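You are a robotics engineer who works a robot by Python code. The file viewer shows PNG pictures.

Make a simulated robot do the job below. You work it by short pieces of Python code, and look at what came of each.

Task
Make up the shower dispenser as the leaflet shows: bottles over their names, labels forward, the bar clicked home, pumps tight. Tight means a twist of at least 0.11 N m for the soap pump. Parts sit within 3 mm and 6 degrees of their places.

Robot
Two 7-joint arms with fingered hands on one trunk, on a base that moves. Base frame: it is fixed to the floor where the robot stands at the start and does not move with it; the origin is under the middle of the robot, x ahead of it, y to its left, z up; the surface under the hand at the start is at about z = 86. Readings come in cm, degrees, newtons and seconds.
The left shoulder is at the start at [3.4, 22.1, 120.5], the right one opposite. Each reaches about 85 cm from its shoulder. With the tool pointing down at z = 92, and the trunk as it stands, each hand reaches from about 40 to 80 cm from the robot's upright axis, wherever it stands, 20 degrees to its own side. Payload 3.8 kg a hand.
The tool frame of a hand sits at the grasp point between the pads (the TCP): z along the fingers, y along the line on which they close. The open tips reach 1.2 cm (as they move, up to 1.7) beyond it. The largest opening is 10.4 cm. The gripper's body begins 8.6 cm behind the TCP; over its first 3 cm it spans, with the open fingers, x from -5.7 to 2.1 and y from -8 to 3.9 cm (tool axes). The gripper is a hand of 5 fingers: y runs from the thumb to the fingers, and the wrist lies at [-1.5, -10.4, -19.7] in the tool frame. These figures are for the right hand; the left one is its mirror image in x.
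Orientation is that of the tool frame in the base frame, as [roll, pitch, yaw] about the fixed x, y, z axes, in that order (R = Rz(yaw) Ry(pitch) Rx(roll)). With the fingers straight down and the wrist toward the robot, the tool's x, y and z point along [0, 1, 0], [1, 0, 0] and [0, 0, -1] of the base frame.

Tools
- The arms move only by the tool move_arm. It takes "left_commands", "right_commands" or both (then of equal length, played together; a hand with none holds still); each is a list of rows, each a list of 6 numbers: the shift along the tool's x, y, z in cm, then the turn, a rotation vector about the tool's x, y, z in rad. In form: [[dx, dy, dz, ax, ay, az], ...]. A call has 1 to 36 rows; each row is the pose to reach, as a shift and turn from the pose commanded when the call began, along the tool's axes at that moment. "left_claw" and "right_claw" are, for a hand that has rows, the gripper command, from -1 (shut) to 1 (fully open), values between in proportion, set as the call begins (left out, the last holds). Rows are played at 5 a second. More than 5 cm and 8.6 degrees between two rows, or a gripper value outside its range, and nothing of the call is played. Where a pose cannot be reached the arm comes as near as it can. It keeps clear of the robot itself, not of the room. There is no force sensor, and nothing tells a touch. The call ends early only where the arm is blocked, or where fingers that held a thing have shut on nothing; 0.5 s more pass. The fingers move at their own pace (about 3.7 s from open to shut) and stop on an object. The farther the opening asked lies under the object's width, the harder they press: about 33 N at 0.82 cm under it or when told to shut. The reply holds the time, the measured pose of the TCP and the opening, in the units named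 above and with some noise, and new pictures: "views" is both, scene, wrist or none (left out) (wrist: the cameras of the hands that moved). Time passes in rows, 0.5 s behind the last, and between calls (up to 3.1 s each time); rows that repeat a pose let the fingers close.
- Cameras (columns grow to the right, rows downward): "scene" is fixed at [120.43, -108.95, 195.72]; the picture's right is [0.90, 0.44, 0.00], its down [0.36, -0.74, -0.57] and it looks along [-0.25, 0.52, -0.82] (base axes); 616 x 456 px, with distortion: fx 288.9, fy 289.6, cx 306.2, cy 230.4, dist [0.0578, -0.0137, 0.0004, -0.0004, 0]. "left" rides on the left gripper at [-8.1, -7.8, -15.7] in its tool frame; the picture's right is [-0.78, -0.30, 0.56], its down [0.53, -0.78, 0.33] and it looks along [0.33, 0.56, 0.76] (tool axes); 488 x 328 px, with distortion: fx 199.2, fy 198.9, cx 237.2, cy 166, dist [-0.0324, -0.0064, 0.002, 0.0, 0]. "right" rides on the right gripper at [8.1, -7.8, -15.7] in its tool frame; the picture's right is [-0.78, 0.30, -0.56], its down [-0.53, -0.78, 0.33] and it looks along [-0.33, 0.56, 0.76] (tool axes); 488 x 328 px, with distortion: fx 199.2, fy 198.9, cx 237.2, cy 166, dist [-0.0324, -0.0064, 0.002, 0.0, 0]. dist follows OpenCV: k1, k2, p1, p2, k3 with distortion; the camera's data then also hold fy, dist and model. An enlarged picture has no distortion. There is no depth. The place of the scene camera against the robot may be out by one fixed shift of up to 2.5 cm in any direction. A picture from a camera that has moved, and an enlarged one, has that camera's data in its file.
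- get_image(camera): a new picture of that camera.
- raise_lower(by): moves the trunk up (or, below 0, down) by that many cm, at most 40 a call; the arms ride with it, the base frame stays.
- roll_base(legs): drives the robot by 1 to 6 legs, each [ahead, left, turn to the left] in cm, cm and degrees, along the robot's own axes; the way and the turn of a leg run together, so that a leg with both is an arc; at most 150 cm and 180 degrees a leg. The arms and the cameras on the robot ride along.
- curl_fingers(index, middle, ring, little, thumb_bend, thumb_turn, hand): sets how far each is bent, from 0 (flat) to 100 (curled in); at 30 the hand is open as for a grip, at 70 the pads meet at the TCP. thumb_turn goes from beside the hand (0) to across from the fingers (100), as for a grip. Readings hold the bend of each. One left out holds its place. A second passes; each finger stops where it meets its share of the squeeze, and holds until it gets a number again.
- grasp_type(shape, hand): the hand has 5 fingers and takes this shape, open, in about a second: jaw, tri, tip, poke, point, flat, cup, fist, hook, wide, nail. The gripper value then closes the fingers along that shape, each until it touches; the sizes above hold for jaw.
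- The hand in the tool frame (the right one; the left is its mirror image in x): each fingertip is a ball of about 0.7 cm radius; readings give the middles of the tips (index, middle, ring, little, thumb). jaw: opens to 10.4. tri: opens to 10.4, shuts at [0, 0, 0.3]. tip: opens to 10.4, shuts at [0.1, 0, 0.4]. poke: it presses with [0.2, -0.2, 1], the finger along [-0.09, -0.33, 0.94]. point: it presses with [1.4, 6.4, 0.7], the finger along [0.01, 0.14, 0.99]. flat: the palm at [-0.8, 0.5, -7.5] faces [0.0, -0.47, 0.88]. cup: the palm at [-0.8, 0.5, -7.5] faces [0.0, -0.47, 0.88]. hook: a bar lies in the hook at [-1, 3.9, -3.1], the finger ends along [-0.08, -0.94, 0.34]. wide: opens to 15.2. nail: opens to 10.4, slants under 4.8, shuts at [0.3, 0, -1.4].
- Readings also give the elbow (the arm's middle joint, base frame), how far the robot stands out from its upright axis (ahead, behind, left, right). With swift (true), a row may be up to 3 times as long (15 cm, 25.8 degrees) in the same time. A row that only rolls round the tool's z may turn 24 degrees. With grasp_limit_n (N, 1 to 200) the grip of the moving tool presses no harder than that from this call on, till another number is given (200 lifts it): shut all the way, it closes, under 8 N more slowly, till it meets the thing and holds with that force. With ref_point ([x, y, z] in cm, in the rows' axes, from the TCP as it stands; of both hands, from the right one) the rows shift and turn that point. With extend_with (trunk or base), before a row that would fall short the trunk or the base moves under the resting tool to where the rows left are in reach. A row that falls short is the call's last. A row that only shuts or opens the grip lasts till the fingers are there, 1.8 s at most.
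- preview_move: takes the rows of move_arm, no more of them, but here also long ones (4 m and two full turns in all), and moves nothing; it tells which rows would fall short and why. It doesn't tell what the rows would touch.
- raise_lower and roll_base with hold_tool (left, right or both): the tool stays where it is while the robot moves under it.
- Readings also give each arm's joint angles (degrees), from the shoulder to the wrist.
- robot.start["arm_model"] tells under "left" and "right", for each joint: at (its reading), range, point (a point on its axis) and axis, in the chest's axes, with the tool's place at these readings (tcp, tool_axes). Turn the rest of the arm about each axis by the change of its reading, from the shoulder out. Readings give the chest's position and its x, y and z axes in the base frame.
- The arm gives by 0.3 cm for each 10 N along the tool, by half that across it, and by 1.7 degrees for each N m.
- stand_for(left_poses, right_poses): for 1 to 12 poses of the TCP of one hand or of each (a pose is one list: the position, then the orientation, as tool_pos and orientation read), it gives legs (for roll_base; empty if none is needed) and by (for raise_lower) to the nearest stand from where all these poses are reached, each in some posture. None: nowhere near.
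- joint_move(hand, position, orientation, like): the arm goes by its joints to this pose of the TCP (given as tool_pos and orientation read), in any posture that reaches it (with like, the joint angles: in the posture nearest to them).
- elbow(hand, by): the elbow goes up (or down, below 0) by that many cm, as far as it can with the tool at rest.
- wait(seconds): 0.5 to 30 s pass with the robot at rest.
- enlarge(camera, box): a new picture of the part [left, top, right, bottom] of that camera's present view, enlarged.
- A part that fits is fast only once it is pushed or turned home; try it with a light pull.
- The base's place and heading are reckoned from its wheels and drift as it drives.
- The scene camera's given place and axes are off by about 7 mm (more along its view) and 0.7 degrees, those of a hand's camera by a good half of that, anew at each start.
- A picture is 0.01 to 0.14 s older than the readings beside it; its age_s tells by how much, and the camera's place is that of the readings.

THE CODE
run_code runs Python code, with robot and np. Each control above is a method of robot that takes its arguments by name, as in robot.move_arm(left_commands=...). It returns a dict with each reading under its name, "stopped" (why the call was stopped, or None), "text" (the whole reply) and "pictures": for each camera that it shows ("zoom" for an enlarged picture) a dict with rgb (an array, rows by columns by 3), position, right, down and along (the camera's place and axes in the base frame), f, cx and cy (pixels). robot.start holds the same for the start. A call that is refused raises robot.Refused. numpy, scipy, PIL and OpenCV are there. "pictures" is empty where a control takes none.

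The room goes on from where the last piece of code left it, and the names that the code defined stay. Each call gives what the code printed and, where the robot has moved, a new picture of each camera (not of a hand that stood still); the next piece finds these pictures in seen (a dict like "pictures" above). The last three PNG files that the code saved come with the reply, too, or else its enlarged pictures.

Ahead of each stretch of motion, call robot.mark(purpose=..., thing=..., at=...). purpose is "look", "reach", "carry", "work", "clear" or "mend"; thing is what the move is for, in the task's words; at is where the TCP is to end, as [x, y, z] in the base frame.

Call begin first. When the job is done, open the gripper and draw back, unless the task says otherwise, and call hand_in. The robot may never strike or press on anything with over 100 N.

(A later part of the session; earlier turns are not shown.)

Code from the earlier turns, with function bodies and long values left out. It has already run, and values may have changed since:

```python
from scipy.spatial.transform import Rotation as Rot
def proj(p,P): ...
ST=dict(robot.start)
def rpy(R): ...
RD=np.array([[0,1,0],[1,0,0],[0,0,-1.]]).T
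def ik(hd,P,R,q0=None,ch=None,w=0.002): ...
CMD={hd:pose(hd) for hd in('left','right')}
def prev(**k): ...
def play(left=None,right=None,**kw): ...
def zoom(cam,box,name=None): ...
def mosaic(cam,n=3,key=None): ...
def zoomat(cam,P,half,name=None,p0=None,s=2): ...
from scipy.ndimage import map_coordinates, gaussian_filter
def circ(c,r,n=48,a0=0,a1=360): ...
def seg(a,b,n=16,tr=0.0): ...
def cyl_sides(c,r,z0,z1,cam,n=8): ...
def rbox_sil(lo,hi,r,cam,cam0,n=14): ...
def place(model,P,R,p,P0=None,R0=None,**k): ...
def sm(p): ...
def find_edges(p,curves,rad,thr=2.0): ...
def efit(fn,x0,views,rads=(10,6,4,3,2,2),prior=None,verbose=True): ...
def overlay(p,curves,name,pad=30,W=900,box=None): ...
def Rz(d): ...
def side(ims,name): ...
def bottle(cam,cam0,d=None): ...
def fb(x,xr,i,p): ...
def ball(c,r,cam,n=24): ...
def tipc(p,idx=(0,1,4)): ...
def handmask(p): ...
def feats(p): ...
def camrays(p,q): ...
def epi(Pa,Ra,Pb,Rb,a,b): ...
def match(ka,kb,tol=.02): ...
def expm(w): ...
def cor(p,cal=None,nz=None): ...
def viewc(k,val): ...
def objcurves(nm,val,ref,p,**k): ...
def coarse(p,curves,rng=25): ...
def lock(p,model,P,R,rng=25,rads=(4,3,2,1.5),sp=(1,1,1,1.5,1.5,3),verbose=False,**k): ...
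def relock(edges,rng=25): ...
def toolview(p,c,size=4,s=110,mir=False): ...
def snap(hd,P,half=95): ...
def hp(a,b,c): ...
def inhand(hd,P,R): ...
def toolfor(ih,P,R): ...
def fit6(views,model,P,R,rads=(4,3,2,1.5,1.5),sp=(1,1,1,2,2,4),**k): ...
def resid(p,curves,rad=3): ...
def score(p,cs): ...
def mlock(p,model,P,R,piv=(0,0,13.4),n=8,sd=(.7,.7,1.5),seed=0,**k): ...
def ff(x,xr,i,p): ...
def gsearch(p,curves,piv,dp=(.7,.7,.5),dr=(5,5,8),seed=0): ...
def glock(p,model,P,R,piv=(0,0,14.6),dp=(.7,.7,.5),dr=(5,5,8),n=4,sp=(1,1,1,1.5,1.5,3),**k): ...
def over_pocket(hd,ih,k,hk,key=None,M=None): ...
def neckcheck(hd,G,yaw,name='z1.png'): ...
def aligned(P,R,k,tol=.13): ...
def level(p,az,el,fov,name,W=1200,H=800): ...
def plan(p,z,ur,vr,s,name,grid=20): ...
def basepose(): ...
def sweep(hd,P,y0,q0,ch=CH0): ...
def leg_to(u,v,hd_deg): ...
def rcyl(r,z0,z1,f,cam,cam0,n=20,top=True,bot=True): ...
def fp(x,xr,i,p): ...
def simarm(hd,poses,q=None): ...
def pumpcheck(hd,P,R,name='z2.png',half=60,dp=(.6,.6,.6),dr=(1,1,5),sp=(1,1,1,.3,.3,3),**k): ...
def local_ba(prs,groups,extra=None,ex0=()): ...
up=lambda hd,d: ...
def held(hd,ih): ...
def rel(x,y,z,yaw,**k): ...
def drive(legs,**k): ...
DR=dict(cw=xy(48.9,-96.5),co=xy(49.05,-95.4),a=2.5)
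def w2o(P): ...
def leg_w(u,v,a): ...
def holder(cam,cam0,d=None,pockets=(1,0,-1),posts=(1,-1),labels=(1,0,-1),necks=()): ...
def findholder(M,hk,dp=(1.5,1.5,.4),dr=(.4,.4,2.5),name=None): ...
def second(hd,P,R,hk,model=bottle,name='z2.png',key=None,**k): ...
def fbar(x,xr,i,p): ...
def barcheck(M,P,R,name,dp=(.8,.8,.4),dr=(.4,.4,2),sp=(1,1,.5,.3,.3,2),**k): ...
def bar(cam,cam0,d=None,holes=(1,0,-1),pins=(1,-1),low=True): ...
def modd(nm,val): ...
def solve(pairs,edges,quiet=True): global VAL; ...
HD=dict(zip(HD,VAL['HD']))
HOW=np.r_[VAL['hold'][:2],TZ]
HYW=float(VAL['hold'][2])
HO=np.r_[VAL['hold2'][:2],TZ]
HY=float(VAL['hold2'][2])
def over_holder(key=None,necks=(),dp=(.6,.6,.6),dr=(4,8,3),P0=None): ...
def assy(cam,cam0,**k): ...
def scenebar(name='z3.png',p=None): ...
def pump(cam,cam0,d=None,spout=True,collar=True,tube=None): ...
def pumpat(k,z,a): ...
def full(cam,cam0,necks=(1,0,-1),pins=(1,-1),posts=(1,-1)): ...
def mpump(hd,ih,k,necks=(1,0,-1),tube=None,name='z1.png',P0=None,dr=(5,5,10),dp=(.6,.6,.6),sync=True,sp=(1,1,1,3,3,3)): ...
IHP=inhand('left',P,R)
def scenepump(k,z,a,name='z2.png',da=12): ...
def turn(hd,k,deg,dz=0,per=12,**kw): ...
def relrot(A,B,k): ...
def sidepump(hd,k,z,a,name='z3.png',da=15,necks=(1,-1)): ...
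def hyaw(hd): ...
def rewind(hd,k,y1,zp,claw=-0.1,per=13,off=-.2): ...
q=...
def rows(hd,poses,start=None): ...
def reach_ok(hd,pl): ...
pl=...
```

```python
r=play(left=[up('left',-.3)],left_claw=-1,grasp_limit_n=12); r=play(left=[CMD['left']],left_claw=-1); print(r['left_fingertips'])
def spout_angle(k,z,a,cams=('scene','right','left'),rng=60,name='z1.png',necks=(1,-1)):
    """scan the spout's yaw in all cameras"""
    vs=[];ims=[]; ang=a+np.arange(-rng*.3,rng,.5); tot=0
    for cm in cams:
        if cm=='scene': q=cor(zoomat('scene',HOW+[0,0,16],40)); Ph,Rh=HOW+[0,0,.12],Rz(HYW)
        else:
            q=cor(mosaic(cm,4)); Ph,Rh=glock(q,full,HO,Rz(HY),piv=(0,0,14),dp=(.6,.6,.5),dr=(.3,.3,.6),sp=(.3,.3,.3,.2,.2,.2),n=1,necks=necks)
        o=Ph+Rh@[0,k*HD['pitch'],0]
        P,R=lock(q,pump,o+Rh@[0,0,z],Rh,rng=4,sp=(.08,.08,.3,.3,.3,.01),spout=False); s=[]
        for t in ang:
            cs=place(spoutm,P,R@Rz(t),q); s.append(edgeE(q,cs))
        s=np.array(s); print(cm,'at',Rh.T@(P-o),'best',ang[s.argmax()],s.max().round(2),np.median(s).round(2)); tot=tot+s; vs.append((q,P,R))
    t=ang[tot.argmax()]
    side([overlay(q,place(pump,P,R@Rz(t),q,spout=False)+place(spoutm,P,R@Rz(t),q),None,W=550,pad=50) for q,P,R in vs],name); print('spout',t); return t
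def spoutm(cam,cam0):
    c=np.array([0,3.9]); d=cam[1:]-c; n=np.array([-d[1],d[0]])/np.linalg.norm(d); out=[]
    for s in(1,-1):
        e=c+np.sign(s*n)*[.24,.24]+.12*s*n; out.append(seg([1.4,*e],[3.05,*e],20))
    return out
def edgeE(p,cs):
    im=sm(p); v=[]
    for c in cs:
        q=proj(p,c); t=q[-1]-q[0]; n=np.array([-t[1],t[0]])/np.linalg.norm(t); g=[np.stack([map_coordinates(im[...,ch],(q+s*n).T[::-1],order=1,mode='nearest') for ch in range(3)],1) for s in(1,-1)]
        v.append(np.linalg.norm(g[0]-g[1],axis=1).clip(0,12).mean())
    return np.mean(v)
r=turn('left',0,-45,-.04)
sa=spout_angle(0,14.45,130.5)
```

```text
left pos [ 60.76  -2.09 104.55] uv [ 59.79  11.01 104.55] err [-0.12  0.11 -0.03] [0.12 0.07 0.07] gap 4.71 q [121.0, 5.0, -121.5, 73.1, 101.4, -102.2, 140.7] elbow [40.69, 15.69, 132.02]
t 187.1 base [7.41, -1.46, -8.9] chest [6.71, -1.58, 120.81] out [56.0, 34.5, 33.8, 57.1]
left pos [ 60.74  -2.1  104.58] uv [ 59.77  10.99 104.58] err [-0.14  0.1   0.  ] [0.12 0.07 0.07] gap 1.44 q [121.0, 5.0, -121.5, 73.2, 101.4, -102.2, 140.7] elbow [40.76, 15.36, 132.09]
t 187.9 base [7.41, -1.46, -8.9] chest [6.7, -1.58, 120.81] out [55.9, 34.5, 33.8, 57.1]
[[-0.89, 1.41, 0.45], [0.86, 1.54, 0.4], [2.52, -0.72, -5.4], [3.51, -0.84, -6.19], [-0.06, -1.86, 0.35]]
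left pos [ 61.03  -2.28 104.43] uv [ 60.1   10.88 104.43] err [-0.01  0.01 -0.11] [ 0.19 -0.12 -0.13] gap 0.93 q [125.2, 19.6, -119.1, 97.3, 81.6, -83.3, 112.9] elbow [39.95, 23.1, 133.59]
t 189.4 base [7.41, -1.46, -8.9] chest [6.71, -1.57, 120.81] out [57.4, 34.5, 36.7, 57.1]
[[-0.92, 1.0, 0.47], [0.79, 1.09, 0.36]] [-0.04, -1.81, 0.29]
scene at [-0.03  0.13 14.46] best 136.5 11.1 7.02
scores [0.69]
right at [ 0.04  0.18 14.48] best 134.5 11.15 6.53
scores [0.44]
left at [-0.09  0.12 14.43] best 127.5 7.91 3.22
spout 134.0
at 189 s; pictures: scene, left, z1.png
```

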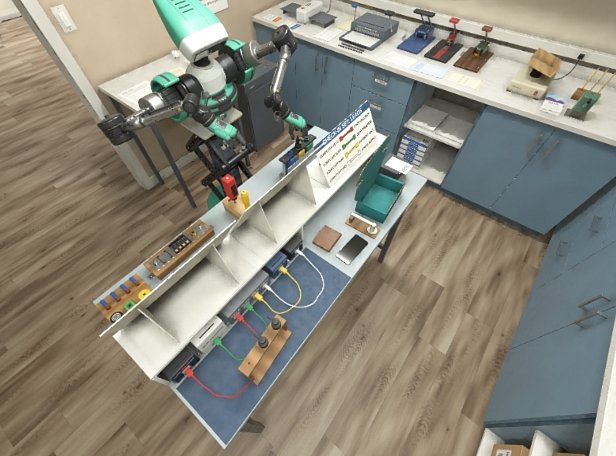

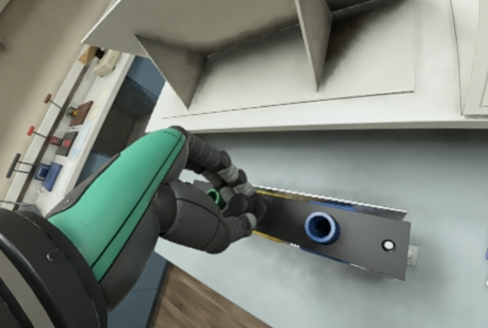

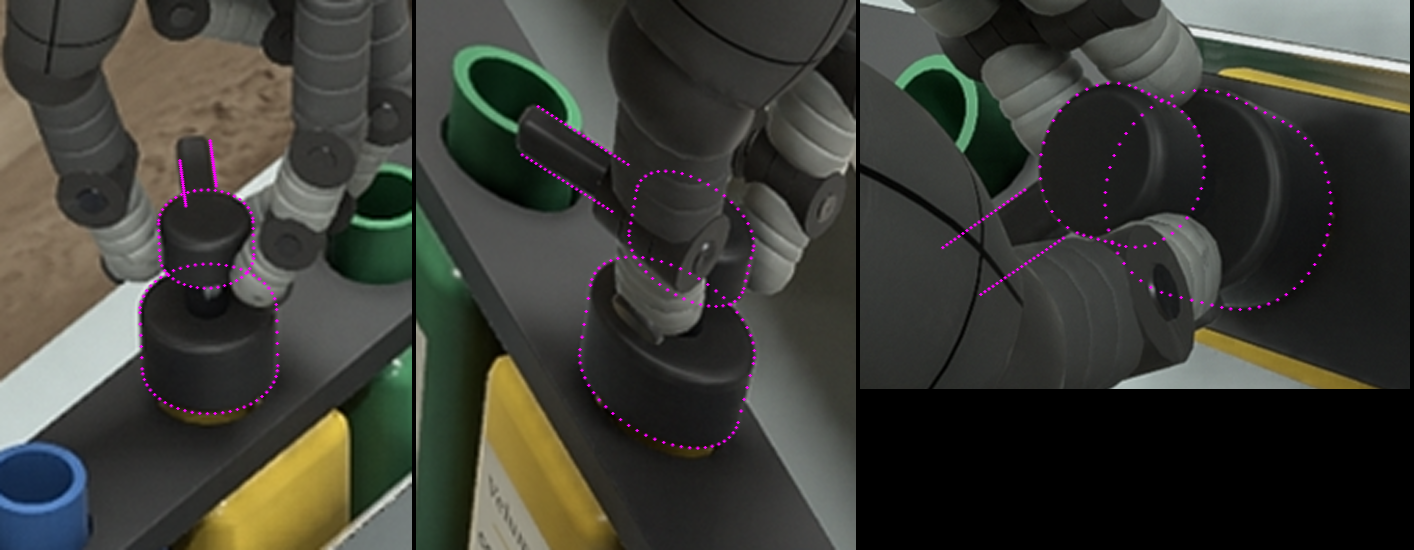

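```python
zp_=14.45
for i in range(3):
    r=turn('left',0,-45,-.04); zp_-=.04
    s2=spout_angle(0,zp_,sa-45,name='z%d.png'%(i+1)); lag=s2-(sa-45); sa=s2; print('hand',hyaw('left'),'lag',lag)
    if abs(lag)>6: break
```

```text
left pos [ 61.05  -2.42 104.58] uv [ 60.15  10.75 104.58] err [-0.04  0.04  0.08] [ 0.02 -0.32  0.07] gap 0.99 q [125.6, 35.3, -119.3, 107.6, 74.3, -57.3, 73.0] elbow [38.64, 30.99, 132.7]
t 191.3 base [7.41, -1.46, -8.9] chest [6.7, -1.58, 120.84] out [58.5, 34.5, 44.3, 57.1]
[[-0.92, 1.0, 0.47], [0.82, 1.1, 0.38]] [-0.04, -1.81, 0.29]
scene at [ 0.03  0.16 14.42] best 74.5 10.96 7.54
scores [0.69]
right at [ 0.09  0.16 14.48] best 90.0 8.17 4.76
scores [0.57]
left at [ 0.04  0.07 14.46] best 82.0 6.24 3.57
spout 82.0
hand -5.0 lag -7.0
at 191 s; pictures: scene, left, z1.png
```

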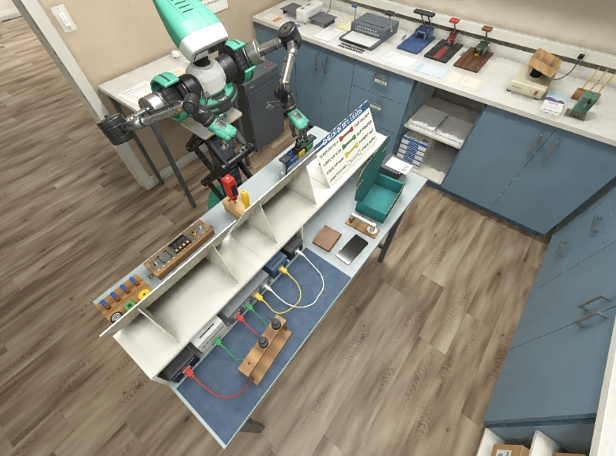

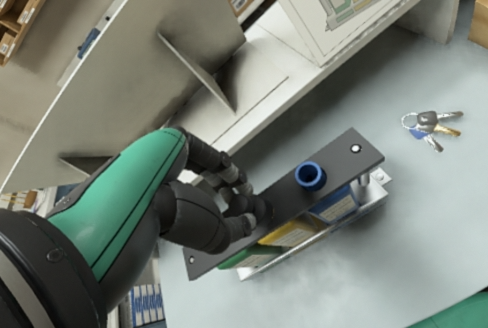

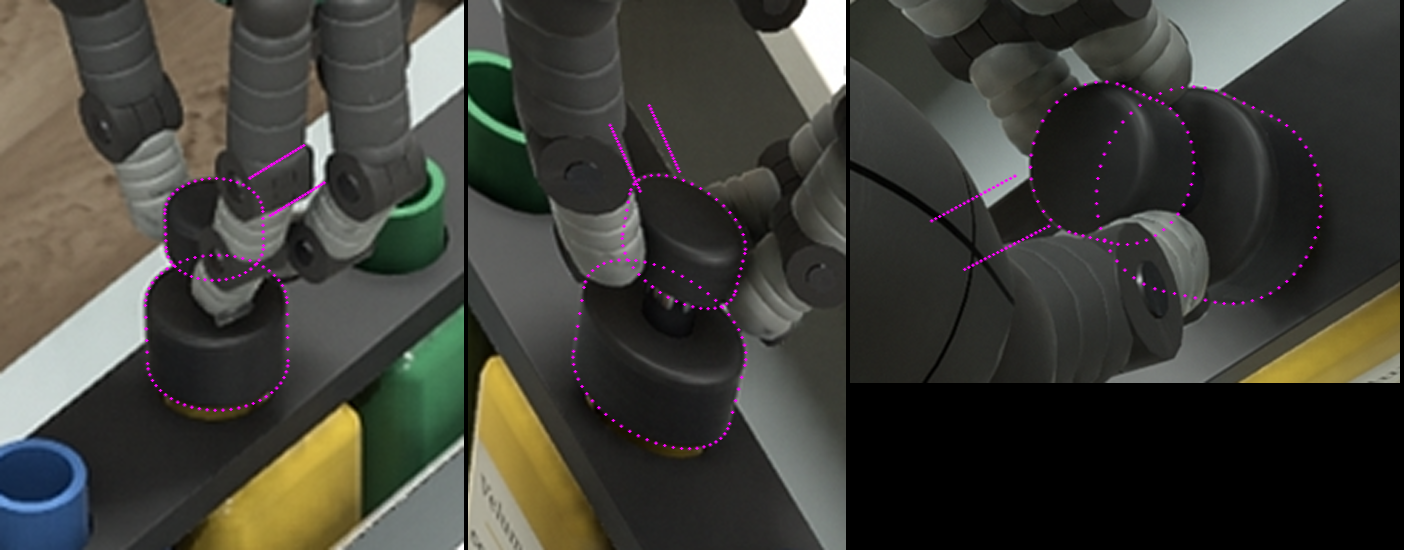

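```python
def spoutview(hd,k,z,a,name='z1.png',cams=None,necks=(1,-1),marks=(0,)):
    ims=[]
    for cm in cams or (hd,'right' if hd=='left' else 'left','scene'):
        if cm=='scene': q=cor(zoomat('scene',HOW+[0,0,16],40)); Ph,Rh=HOW+[0,0,.12],Rz(HYW)
        else:
            q=cor(mosaic(cm,4)); Ph,Rh=glock(q,full,HO,Rz(HY),piv=(0,0,14),dp=(.6,.6,.5),dr=(.3,.3,.6),sp=(.3,.3,.3,.2,.2,.2),n=1,necks=necks); q=cor(zoomat(cm,hp(0,k*6.4,17),48))
        o=Ph+Rh@[0,k*HD['pitch'],0]; P,R=lock(q,pump,o+Rh@[0,0,z],Rh,rng=4,sp=(.08,.08,.3,.3,.3,.01),spout=False); print(cm,Rh.T@(P-o))
        q=dict(q,rgb=(255*(q['rgb']/255.)**.6).astype(np.uint8)); c=proj(q,P+[0,0,3])[0]; s=q['f']*4.6/((P-q['position'])@q['along'])
        ims.append(overlay(q,[c_ for m in marks for c_ in place(spoutm,P,R@Rz(a+m),q)]+place(pump,P,R,q,spout=False),None,W=560,box=[int(v) for v in np.r_[np.maximum(c-s,0),np.minimum(c+s,q['rgb'].shape[1::-1])]]))
    side(ims,name)
r=turn('left',0,-45,-.04); spoutview('left',0,14.4,44.5)
```

```text
left pos [ 60.83  -2.69 104.55] uv [ 59.99  10.44 104.55] err [-0.18 -0.07  0.09] [-0.4  -0.12 -0.23] gap 1.02 q [114.7, 43.8, -109.4, 99.2, 102.6, -45.4, 1.5] elbow [38.68, 34.37, 127.77]
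t 192.7 base [7.41, -1.46, -8.9] chest [6.73, -1.36, 121.04] out [59.4, 34.5, 47.8, 57.1]
[[-0.95, 0.97, 0.47], [0.82, 1.1, 0.38]] [-0.04, -1.81, 0.29]
scores [0.66]
left [ 0.07  0.02 14.42]
scores [0.69]
right [ 0.11  0.16 14.41]
scene [ 0.15  0.   14.33]
at 193 s; pictures: scene, left, z1.png
```

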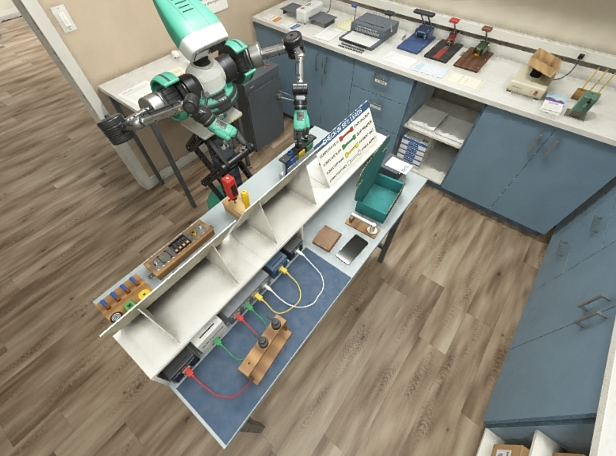

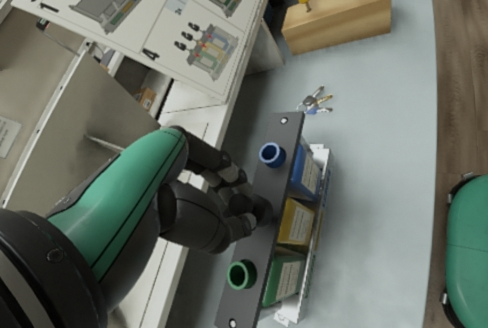

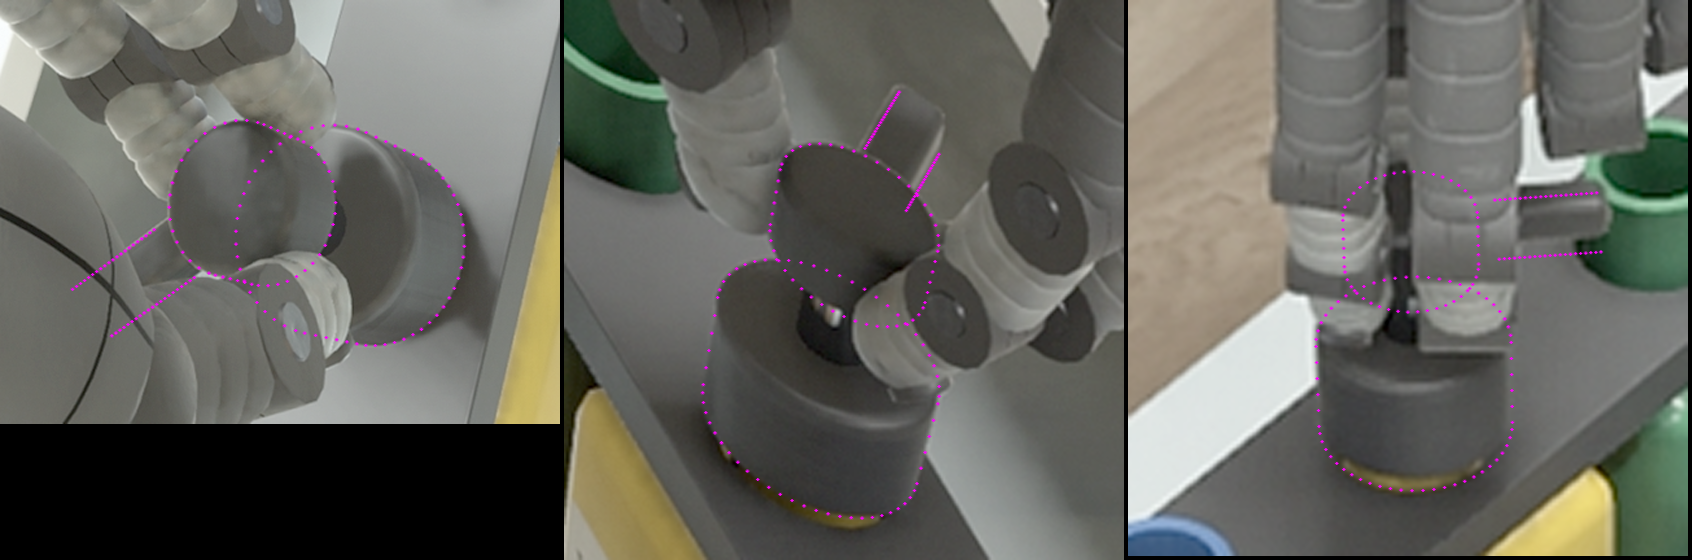

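```python
r=turn('left',0,-40,-.03); spoutview('left',0,14.37,4.5)
```

```text
left pos [ 60.67  -2.84 104.4 ] uv [ 59.86  10.25 104.4 ] err [-0.18 -0.16 -0.03] [-0.28  0.15  0.07] gap 1.02 q [101.9, 37.0, -95.0, 79.3, 125.6, -66.8, -54.9] elbow [40.76, 31.0, 123.52]
t 193.9 base [7.41, -1.46, -8.9] chest [6.73, -1.38, 121.04] out [59.8, 34.5, 44.3, 57.1]
[[-0.95, 0.97, 0.47], [0.82, 1.1, 0.38]] [-0.04, -1.81, 0.29]
scores [0.52]
left [ 0.02 -0.1  14.48]
scores [0.71]
right [ 0.13  0.03 14.4 ]
scene [ 0.04 -0.03 14.35]
at 194 s; pictures: scene, left, z1.png
```

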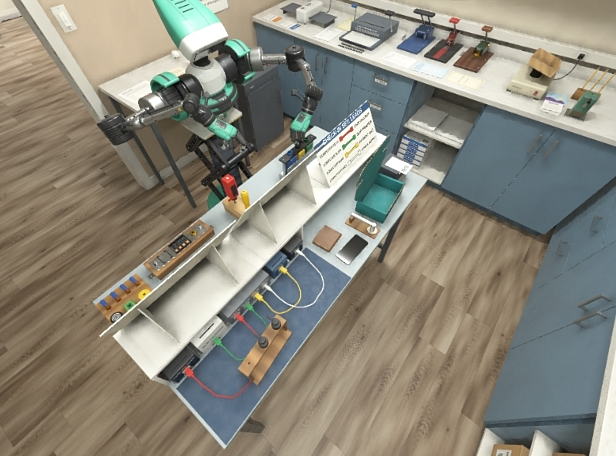

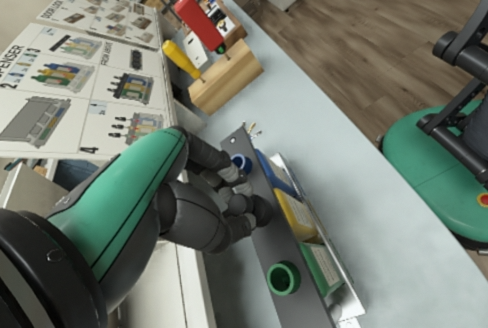

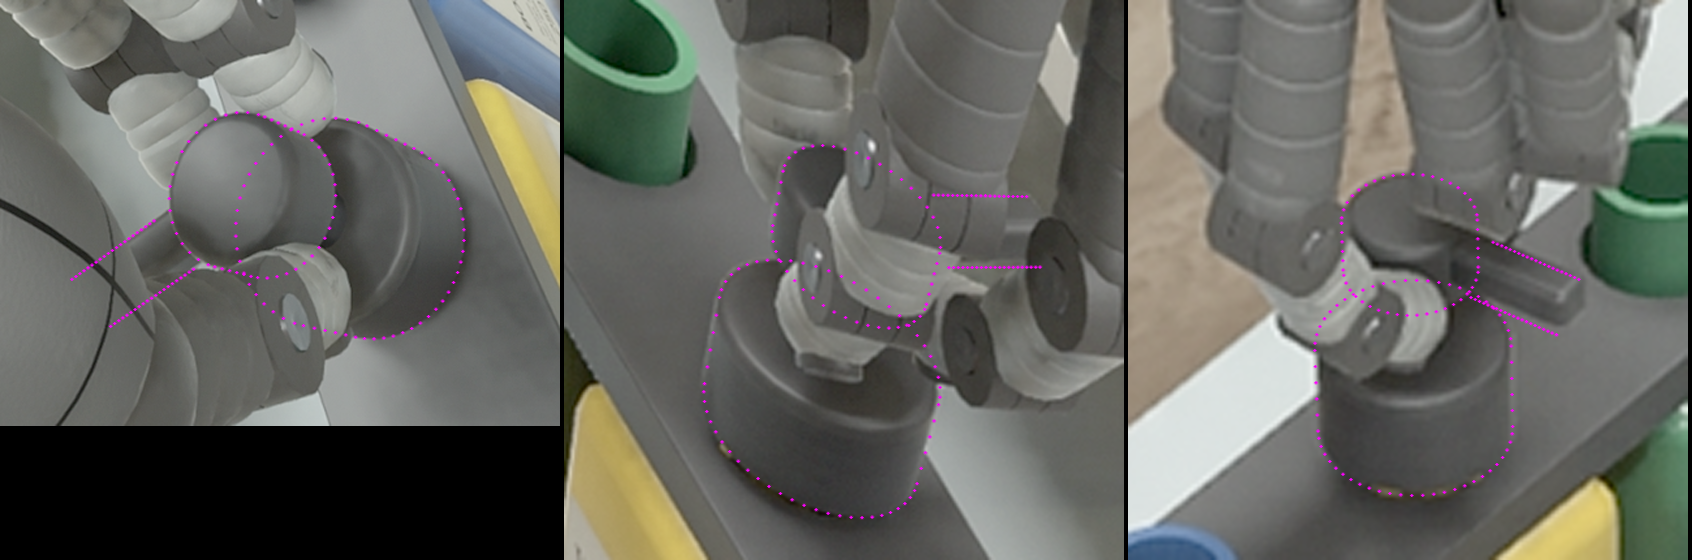

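```python
r=turn('left',0,-28,-.02); spoutview('left',0,14.35,-22.5)
```

```text
left pos [ 60.62  -2.64 104.37] uv [ 59.77  10.44 104.37] err [-0.12  0.01 -0.04] [-0.08  0.06 -0.23] gap 1.01 q [99.4, 25.8, -91.8, 61.5, 130.4, -87.7, -83.4] elbow [42.58, 25.5, 122.6]
t 194.9 base [7.41, -1.46, -8.9] chest [6.74, -1.53, 120.86] out [65.1, 34.5, 38.9, 57.1]
[[-0.96, 1.07, 0.46], [0.82, 1.1, 0.38]] [-0.04, -1.81, 0.29]
scores [0.39]
left [ 0.01 -0.1  14.51]
scores [0.71]
right [ 0.08 -0.01 14.42]
scene [ 0.01  0.01 14.34]
at 195 s; pictures: scene, left, z1.png
```

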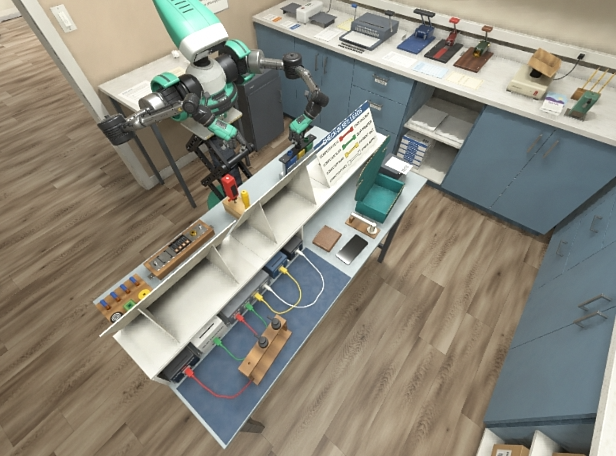

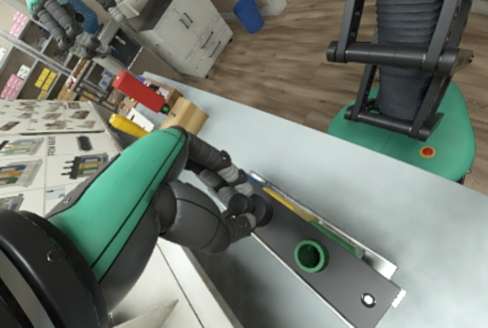

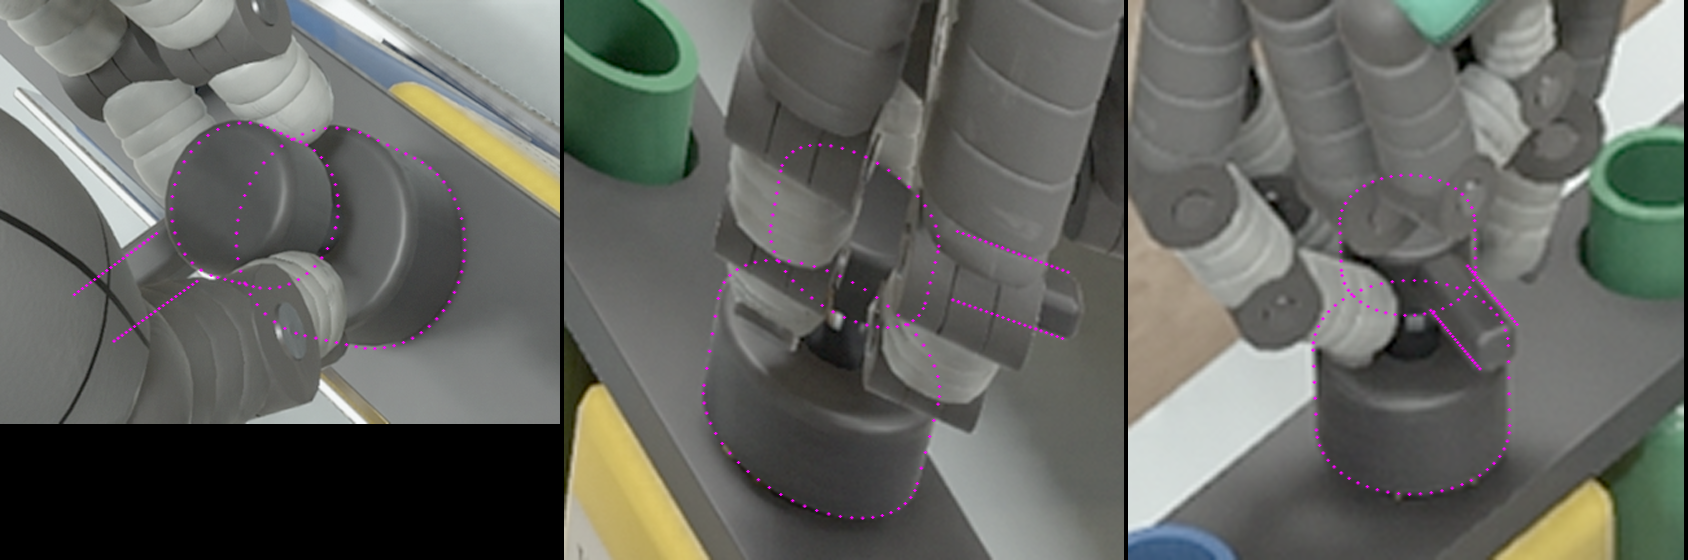

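```python
def rewind(hd,k,y1,zp,off=-.25,grip=3.75,lift=None):
    y0=hyaw(hd); C=hp(0,k*HD['pitch'],0); T,RT=CMD[hd]; z0=T[2]-HO[2]; z1=zp+grip+.38; zt=zp+4.4+1.25+.6 if lift is None else lift
    a=.1; vm=1/(1-a); n=int(np.ceil(abs(y1-y0)*vm/8.3)); t=np.arange(1,n+1)/n; s=np.where(t<a,vm*t*t/(2*a),np.where(t>1-a,1-vm*(1-t)**2/(2*a),vm*(t-a/2))); out=[]
    o0=Rz(-(HY+y0))@(T-C); o0[2]=0; o1=np.array([-off,0,0]); w=Rot.from_matrix(Rz(-(HY+y0))@RT@RD.T).as_rotvec()
    ss=lambda x:np.sin(np.pi/2*np.clip(x,0,1))
    for a,b in zip(t,s):
        y=y0+(y1-y0)*b; z=z0+(zt-z0)*ss(a/.22)+(z1-zt)*(1-ss((1-a)/.22))
        out.append((C+Rz(HY+y)@(o0+(o1-o0)*b)+[0,0,z],Rz(HY+y)@Rot.from_rotvec(w*(1-b)).as_matrix()@RD))
    return out
A=mosaic('left',4)
r=play(left=[CMD['left']],left_claw=-0.1)
B=mosaic('left',4); x=relrot(A,B,0)
if -x[5]/1.7<.06:
    pl=rewind('left',0,80,14.33); assert reach_ok('left',pl); r=play(left=pl)
    P,R=mpump('left',IHP,0,necks=(1,-1),dp=(.3,.3,.5),dr=(1,1,8),sp=(1,1,1,.5,.5,3),P0=pumpat(0,14.33,HY-23)); scenepump(0,14.45,-23)
```

```text
left pos [ 60.59  -2.63 104.42] uv [ 59.74  10.44 104.42] err [-0.15  0.02  0.01] [ 0.06  0.08 -0.13] gap 4.72 q [99.5, 25.8, -91.9, 61.5, 130.4, -87.7, -83.2] elbow [42.58, 25.5, 122.6]
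t 196.6 base [7.41, -1.46, -8.9] chest [6.7, -1.5, 120.86] out [65.1, 34.5, 38.9, 57.1]
n 1044 med 1.74 shift [-0.01  0.02 -0.04] rot deg [0.114, 0.031, 0.145] twist Nm ~ -0.085
every row is in reach
left pos [ 60.84  -2.09 104.41] uv [ 59.87  11.02 104.41] err [-0.1   0.11 -0.07] [0.01 0.32 0.17] gap 4.72 q [120.6, 7.2, -119.6, 76.3, 97.9, -101.1, 137.9] elbow [40.88, 16.57, 132.23]
t 202.4 base [7.41, -1.46, -8.9] chest [6.7, -1.47, 120.86] out [56.2, 34.5, 33.8, 57.1]
scores [0.44 0.44]
scores [0.6 0.6 0.6]
holder [-0.56 -0.03 -0.03] | pump rel [-0.04  0.03 14.32] [  0.72  -2.02 -24.25] tip [ 0.32 -0.    4.63] | in hand [ 0.03 -0.21  4.13] tcp [-0.09  0.25 18.45] cmd [ 0.04  0.25 18.46] hand yaw 80.0
scores [0.6  0.59]
scene: pump [ 0.04  0.06 14.41] [  0.04  -0.58 -22.97]
at 202 s; pictures: scene, left, z1.png, z2.png
```

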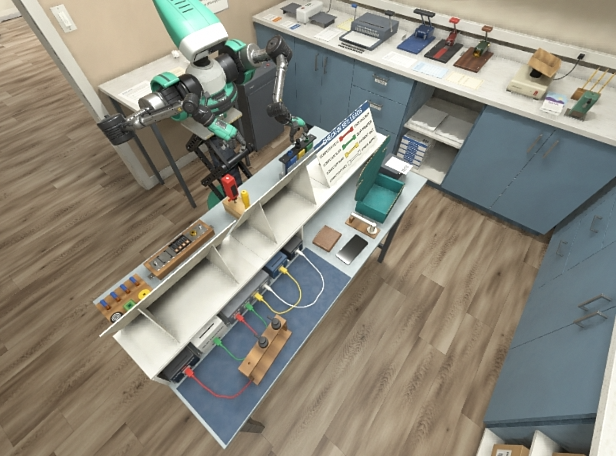

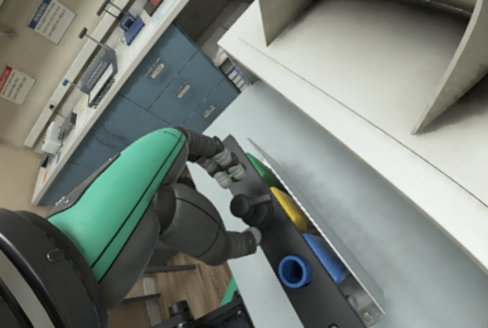

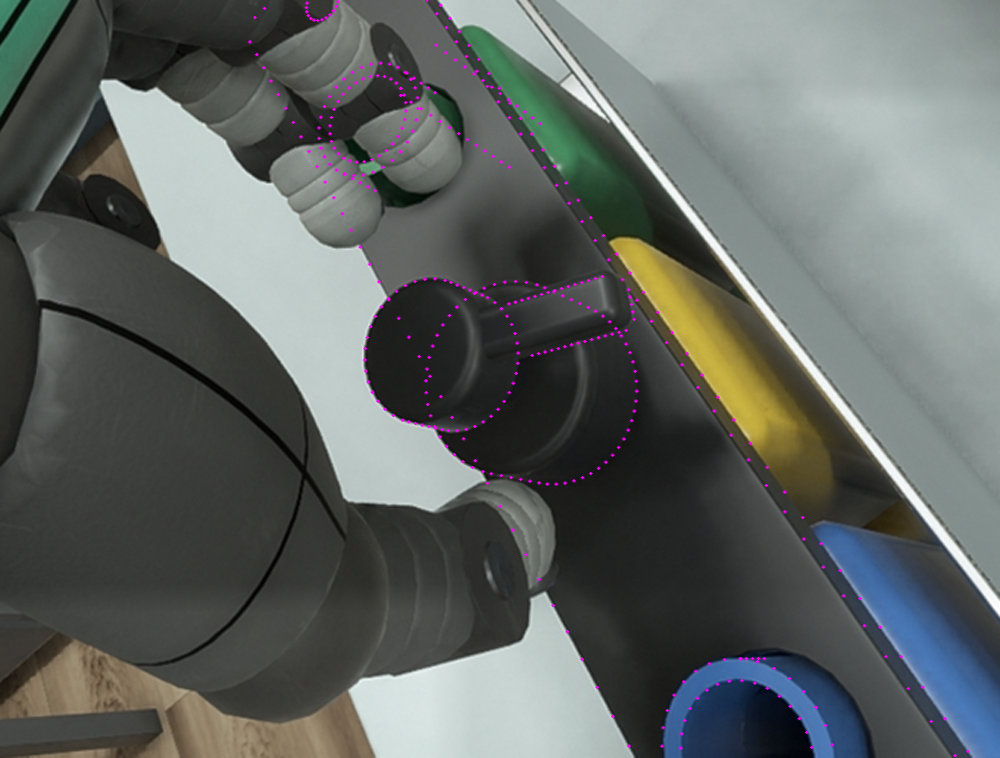

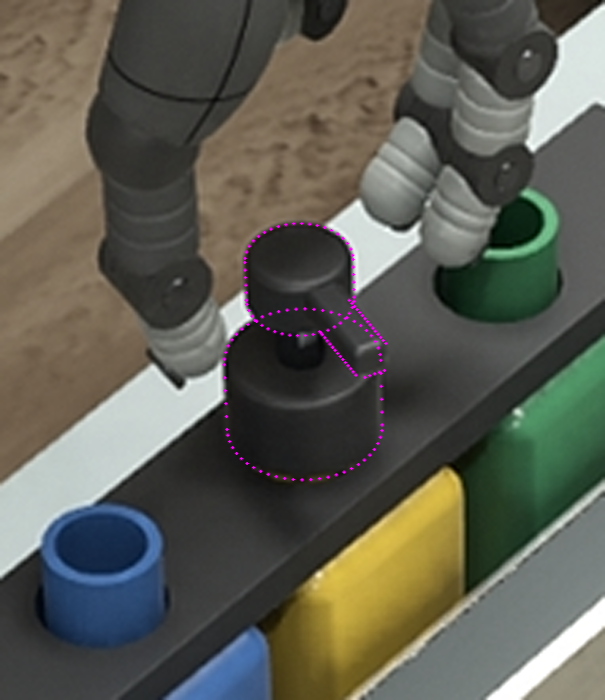

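```python
def handspout(hd,k,z,a,name='z1.png',lo=-12,hi=50,necks=(1,-1)):
    q=cor(mosaic(hd,4)); Ph,Rh=glock(q,full,HO,Rz(HY),piv=(0,0,14),dp=(.7,.7,.5),dr=(.3,.3,.6),sp=(.3,.3,.3,.2,.2,.2),n=1,necks=necks); q=cor(zoomat(hd,hp(0,k*6.4,17),48))
    o=Ph+Rh@[0,k*HD['pitch'],0]; P,R=glock(q,pump,o+Rh@[0,0,z],Rh@Rz(a+(lo+hi)/2),piv=(0,0,1),dp=(.2,.2,.3),dr=(2,2,(hi-lo)/2),sp=(.2,.2,.3,2,2,5),n=3)
    t=rpy(Rh.T@R); lag=(t[2]-a+180)%360-180; print('pump',Rh.T@(P-o),t,'hand',round(hyaw(hd),1),'lag',round(lag,1))
    q=dict(q,rgb=(255*(q['rgb']/255.)**.7).astype(np.uint8)); overlay(q,place(pump,P,R,q),name,W=650,pad=70); return a+lag,lag
r=play(left=[CMD['left']],left_claw=-1,grasp_limit_n=14); sa,lag=handspout('left',0,14.33,-23,lo=-15,hi=15)
for i in range(3):
    r=turn('left',0,-35,-.02); sa,lag=handspout('left',0,14.3,sa-35,'z%d.png'%(i+1),lo=-8,hi=38)
    if abs(lag)>5: break
```

```text
left pos [ 60.86  -2.11 104.37] uv [ 59.89  11.01 104.37] err [ 0.05  0.07 -0.1 ] [-0.12  0.26 -0.13] gap 1.51 q [120.6, 7.2, -119.7, 76.3, 97.8, -101.0, 137.8] elbow [40.88, 16.57, 132.23]
t 204.9 base [7.41, -1.46, -8.9] chest [6.7, -1.47, 120.86] out [56.2, 34.5, 33.8, 57.1]
scores [0.47]
scores [0.5  0.49 0.49]
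pump [-0.02  0.11 14.38] [  0.49  -1.92 -21.6 ] hand 80.0 lag 1.4
left pos [ 60.87  -2.06 104.41] uv [ 59.89  11.06 104.41] err [-0.1   0.14 -0.04] [-0.15  0.38 -0.13] gap 1.38 q [125.6, 17.8, -119.8, 95.1, 84.5, -84.9, 116.1] elbow [40.1, 22.12, 133.95]
t 206.1 base [7.41, -1.46, -8.9] chest [6.76, -1.52, 120.82] out [57.4, 34.5, 35.8, 57.1]
[[-1.0, 1.14, 0.42], [0.88, 1.13, 0.43]] [-0.05, -1.78, 0.29]
scores [0.5]
scores [0.52 0.52 0.52]
pump [-0.02  0.13 14.29] [  0.17  -1.4  -52.04] hand 45.0 lag 4.6
left pos [ 61.19  -2.4  104.47] uv [ 60.28  10.8  104.47] err [ 0.11 -0.09  0.04] [ 0.2   0.2  -0.13] gap 1.24 q [126.2, 30.1, -119.7, 105.6, 74.7, -66.1, 88.1] elbow [38.7, 28.66, 133.3]
t 207.3 base [7.41, -1.46, -8.9] chest [6.66, -1.53, 120.97] out [58.3, 34.5, 41.8, 57.1]
[[-0.78, 1.09, 0.41], [0.87, 0.98, 0.39]] [-0.02, -1.81, 0.25]
scores [0.43]
scores [0.48 0.46 0.45]
pump [ 0.06  0.09 14.36] [ -0.02  -0.34 -88.23] hand 10.0 lag -1.2
left pos [ 61.    -2.58 104.31] uv [ 60.13  10.58 104.31] err [-0.12 -0.12 -0.1 ] [-0.14 -0.39  0.17] gap 1.23 q [123.5, 40.2, -118.2, 106.0, 82.3, -46.8, 45.7] elbow [37.96, 33.04, 130.85]
t 208.4 base [7.41, -1.46, -8.9] chest [6.57, -1.55, 120.9] out [58.6, 34.5, 46.5, 57.1]
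[[-0.78, 1.09, 0.41], [0.92, 0.98, 0.31]] [-0.02, -1.81, 0.25]
scores [0.65]
scores [0.53 0.52 0.52]
pump [ 0.12  0.06 14.27] [  -0.27   -0.65 -123.65] hand -25.0 lag -0.4
at 208 s; pictures: scene, left, z1.png, z2.png, z3.png
```

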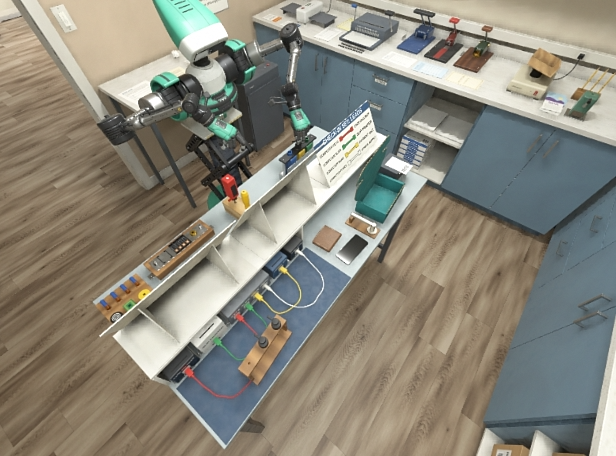

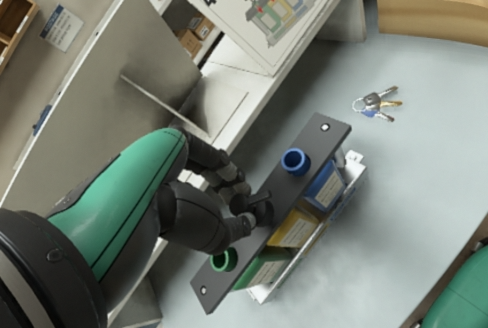

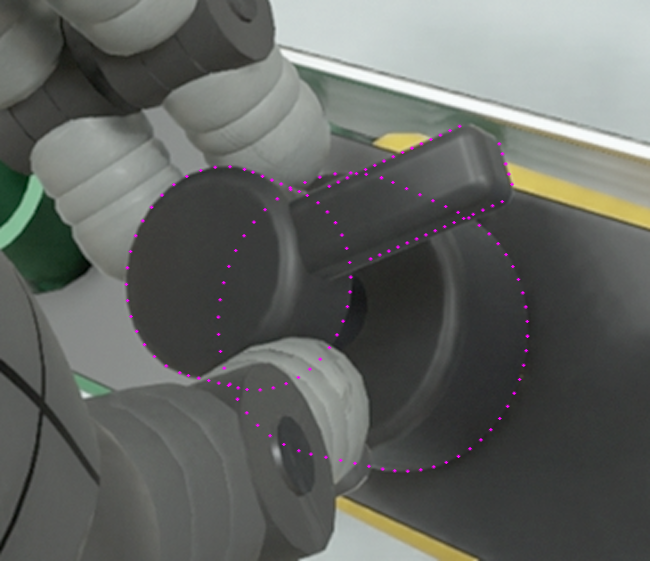

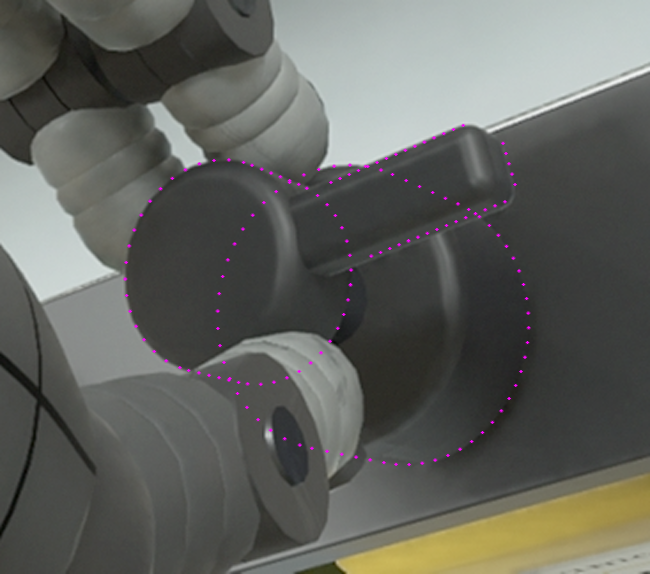

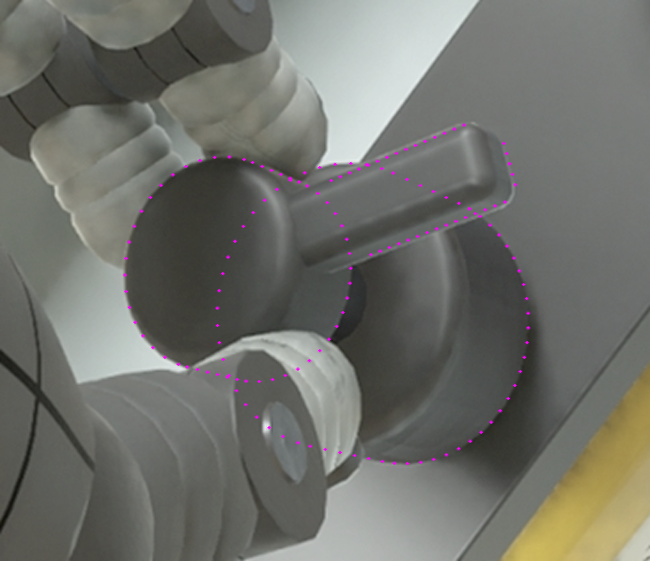

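```python
import inspect
print(CMD['left'][0],rpy(CMD['left'][1]),hyaw('left'),sa,DR)
```

```text
[ 61.12  -2.46 104.41] [180.     0.    55.43] -24.99999999999997 -123.65311558569988 {'cw': array([  27.04, -104.75,    0.  ]), 'co': array([  27.42, -103.71,    0.  ]), 'a': 2.5}
at 208 s; pictures: none, as the robot has not moved
```

```python
robot.mark(purpose='work',thing='soap pump on the middle bottle',at=[float(v) for v in CMD['left'][0]])
turn('left',0,-45,-.03); sa,lag=handspout('left',0,14.26,sa-45,lo=-8,hi=48)
scenepump(0,14.36,sa,da=20)
```

```text
left pos [ 60.94  -2.65 104.41] uv [ 60.09  10.5  104.41] err [-0.09 -0.01  0.03] [ 0.13 -0.18 -0.33] gap 1.24 q [108.0, 41.8, -102.1, 89.9, 117.5, -53.7, -30.6] elbow [39.31, 33.27, 125.2]
t 209.8 base [7.41, -1.46, -8.9] chest [6.57, -1.6, 120.91] out [59.8, 34.5, 46.7, 57.1]
[[-0.78, 1.09, 0.41], [0.93, 1.15, 0.35]] [0.04, -1.73, 0.27]
scores [0.61]
scores [0.51 0.51 0.5 ]
pump [ 0.17 -0.05 14.17] [  -0.7    -1.13 -168.59] hand -70.0 lag 0.1
scores [0.47 0.46]
scene: pump [ 0.05  0.06 13.79] [  -0.45   -0.27 -160.25]
at 210 s; pictures: scene, left, z1.png, z2.png
```

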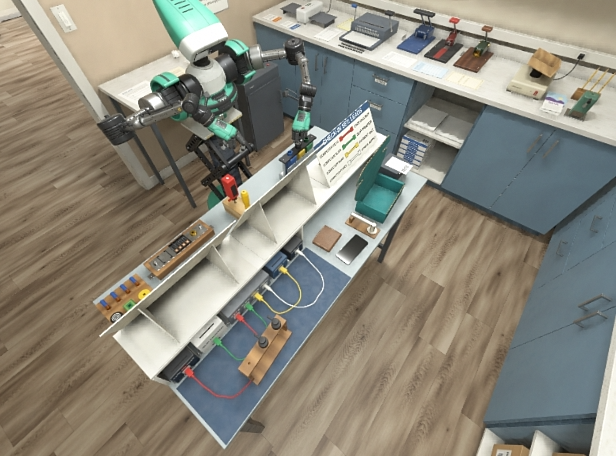

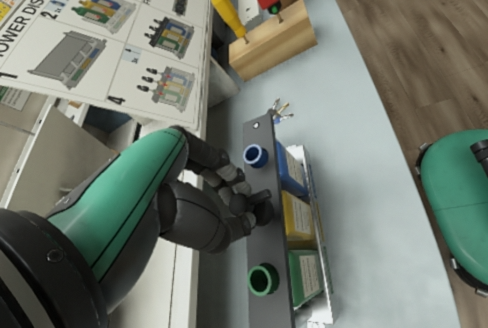

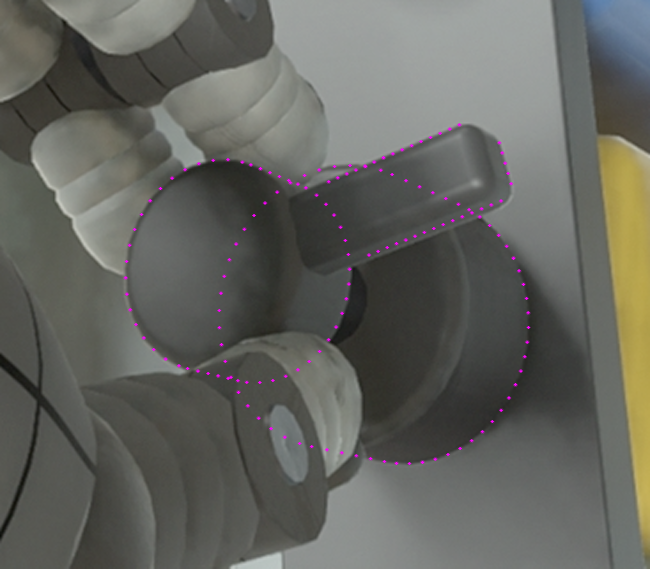

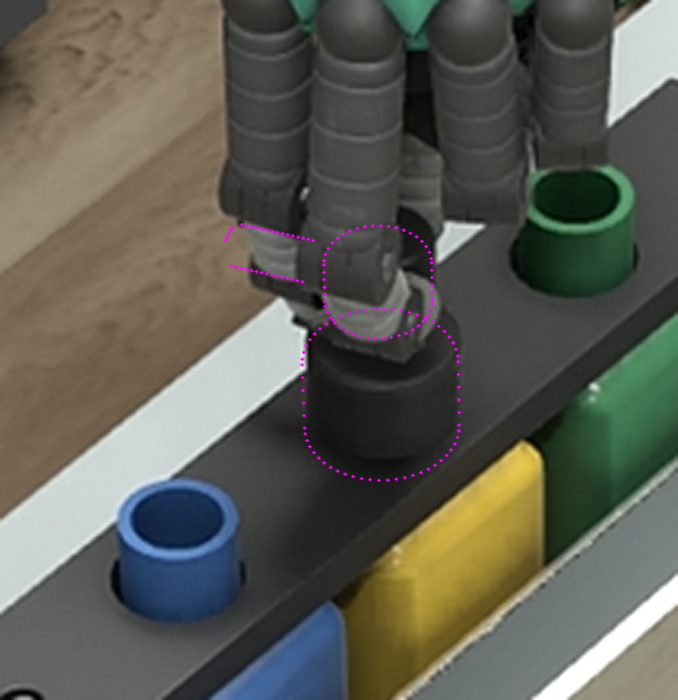

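```python
turn('left',0,-46,-.03); sa,lag=handspout('left',0,14.2,sa-46,lo=-8,hi=48)
p=zoomat('right',hp(0,0,16),41,'z2.png')
```

```text
left pos [ 60.9   -2.69 104.39] uv [ 60.06  10.45 104.39] err [0.07 0.01 0.04] [-0.24  0.17 -0.03] gap 1.33 q [100.1, 26.4, -93.0, 61.8, 131.4, -86.1, -82.1] elbow [42.6, 26.17, 122.91]
t 211.3 base [7.42, -1.46, -8.9] chest [6.74, -1.49, 120.86] out [65.0, 34.5, 39.2, 57.1]
[[-0.91, 0.96, 0.41], [0.93, 1.15, 0.35]] [0.13, -1.83, 0.33]
scores [0.37]
scores [0.46 0.46 0.46]
pump [ 0.11 -0.04 14.42] [ -0.93  -1.7  177.75] hand -116.0 lag 32.3
at 211 s; pictures: scene, left, z1.png, z2.png
```

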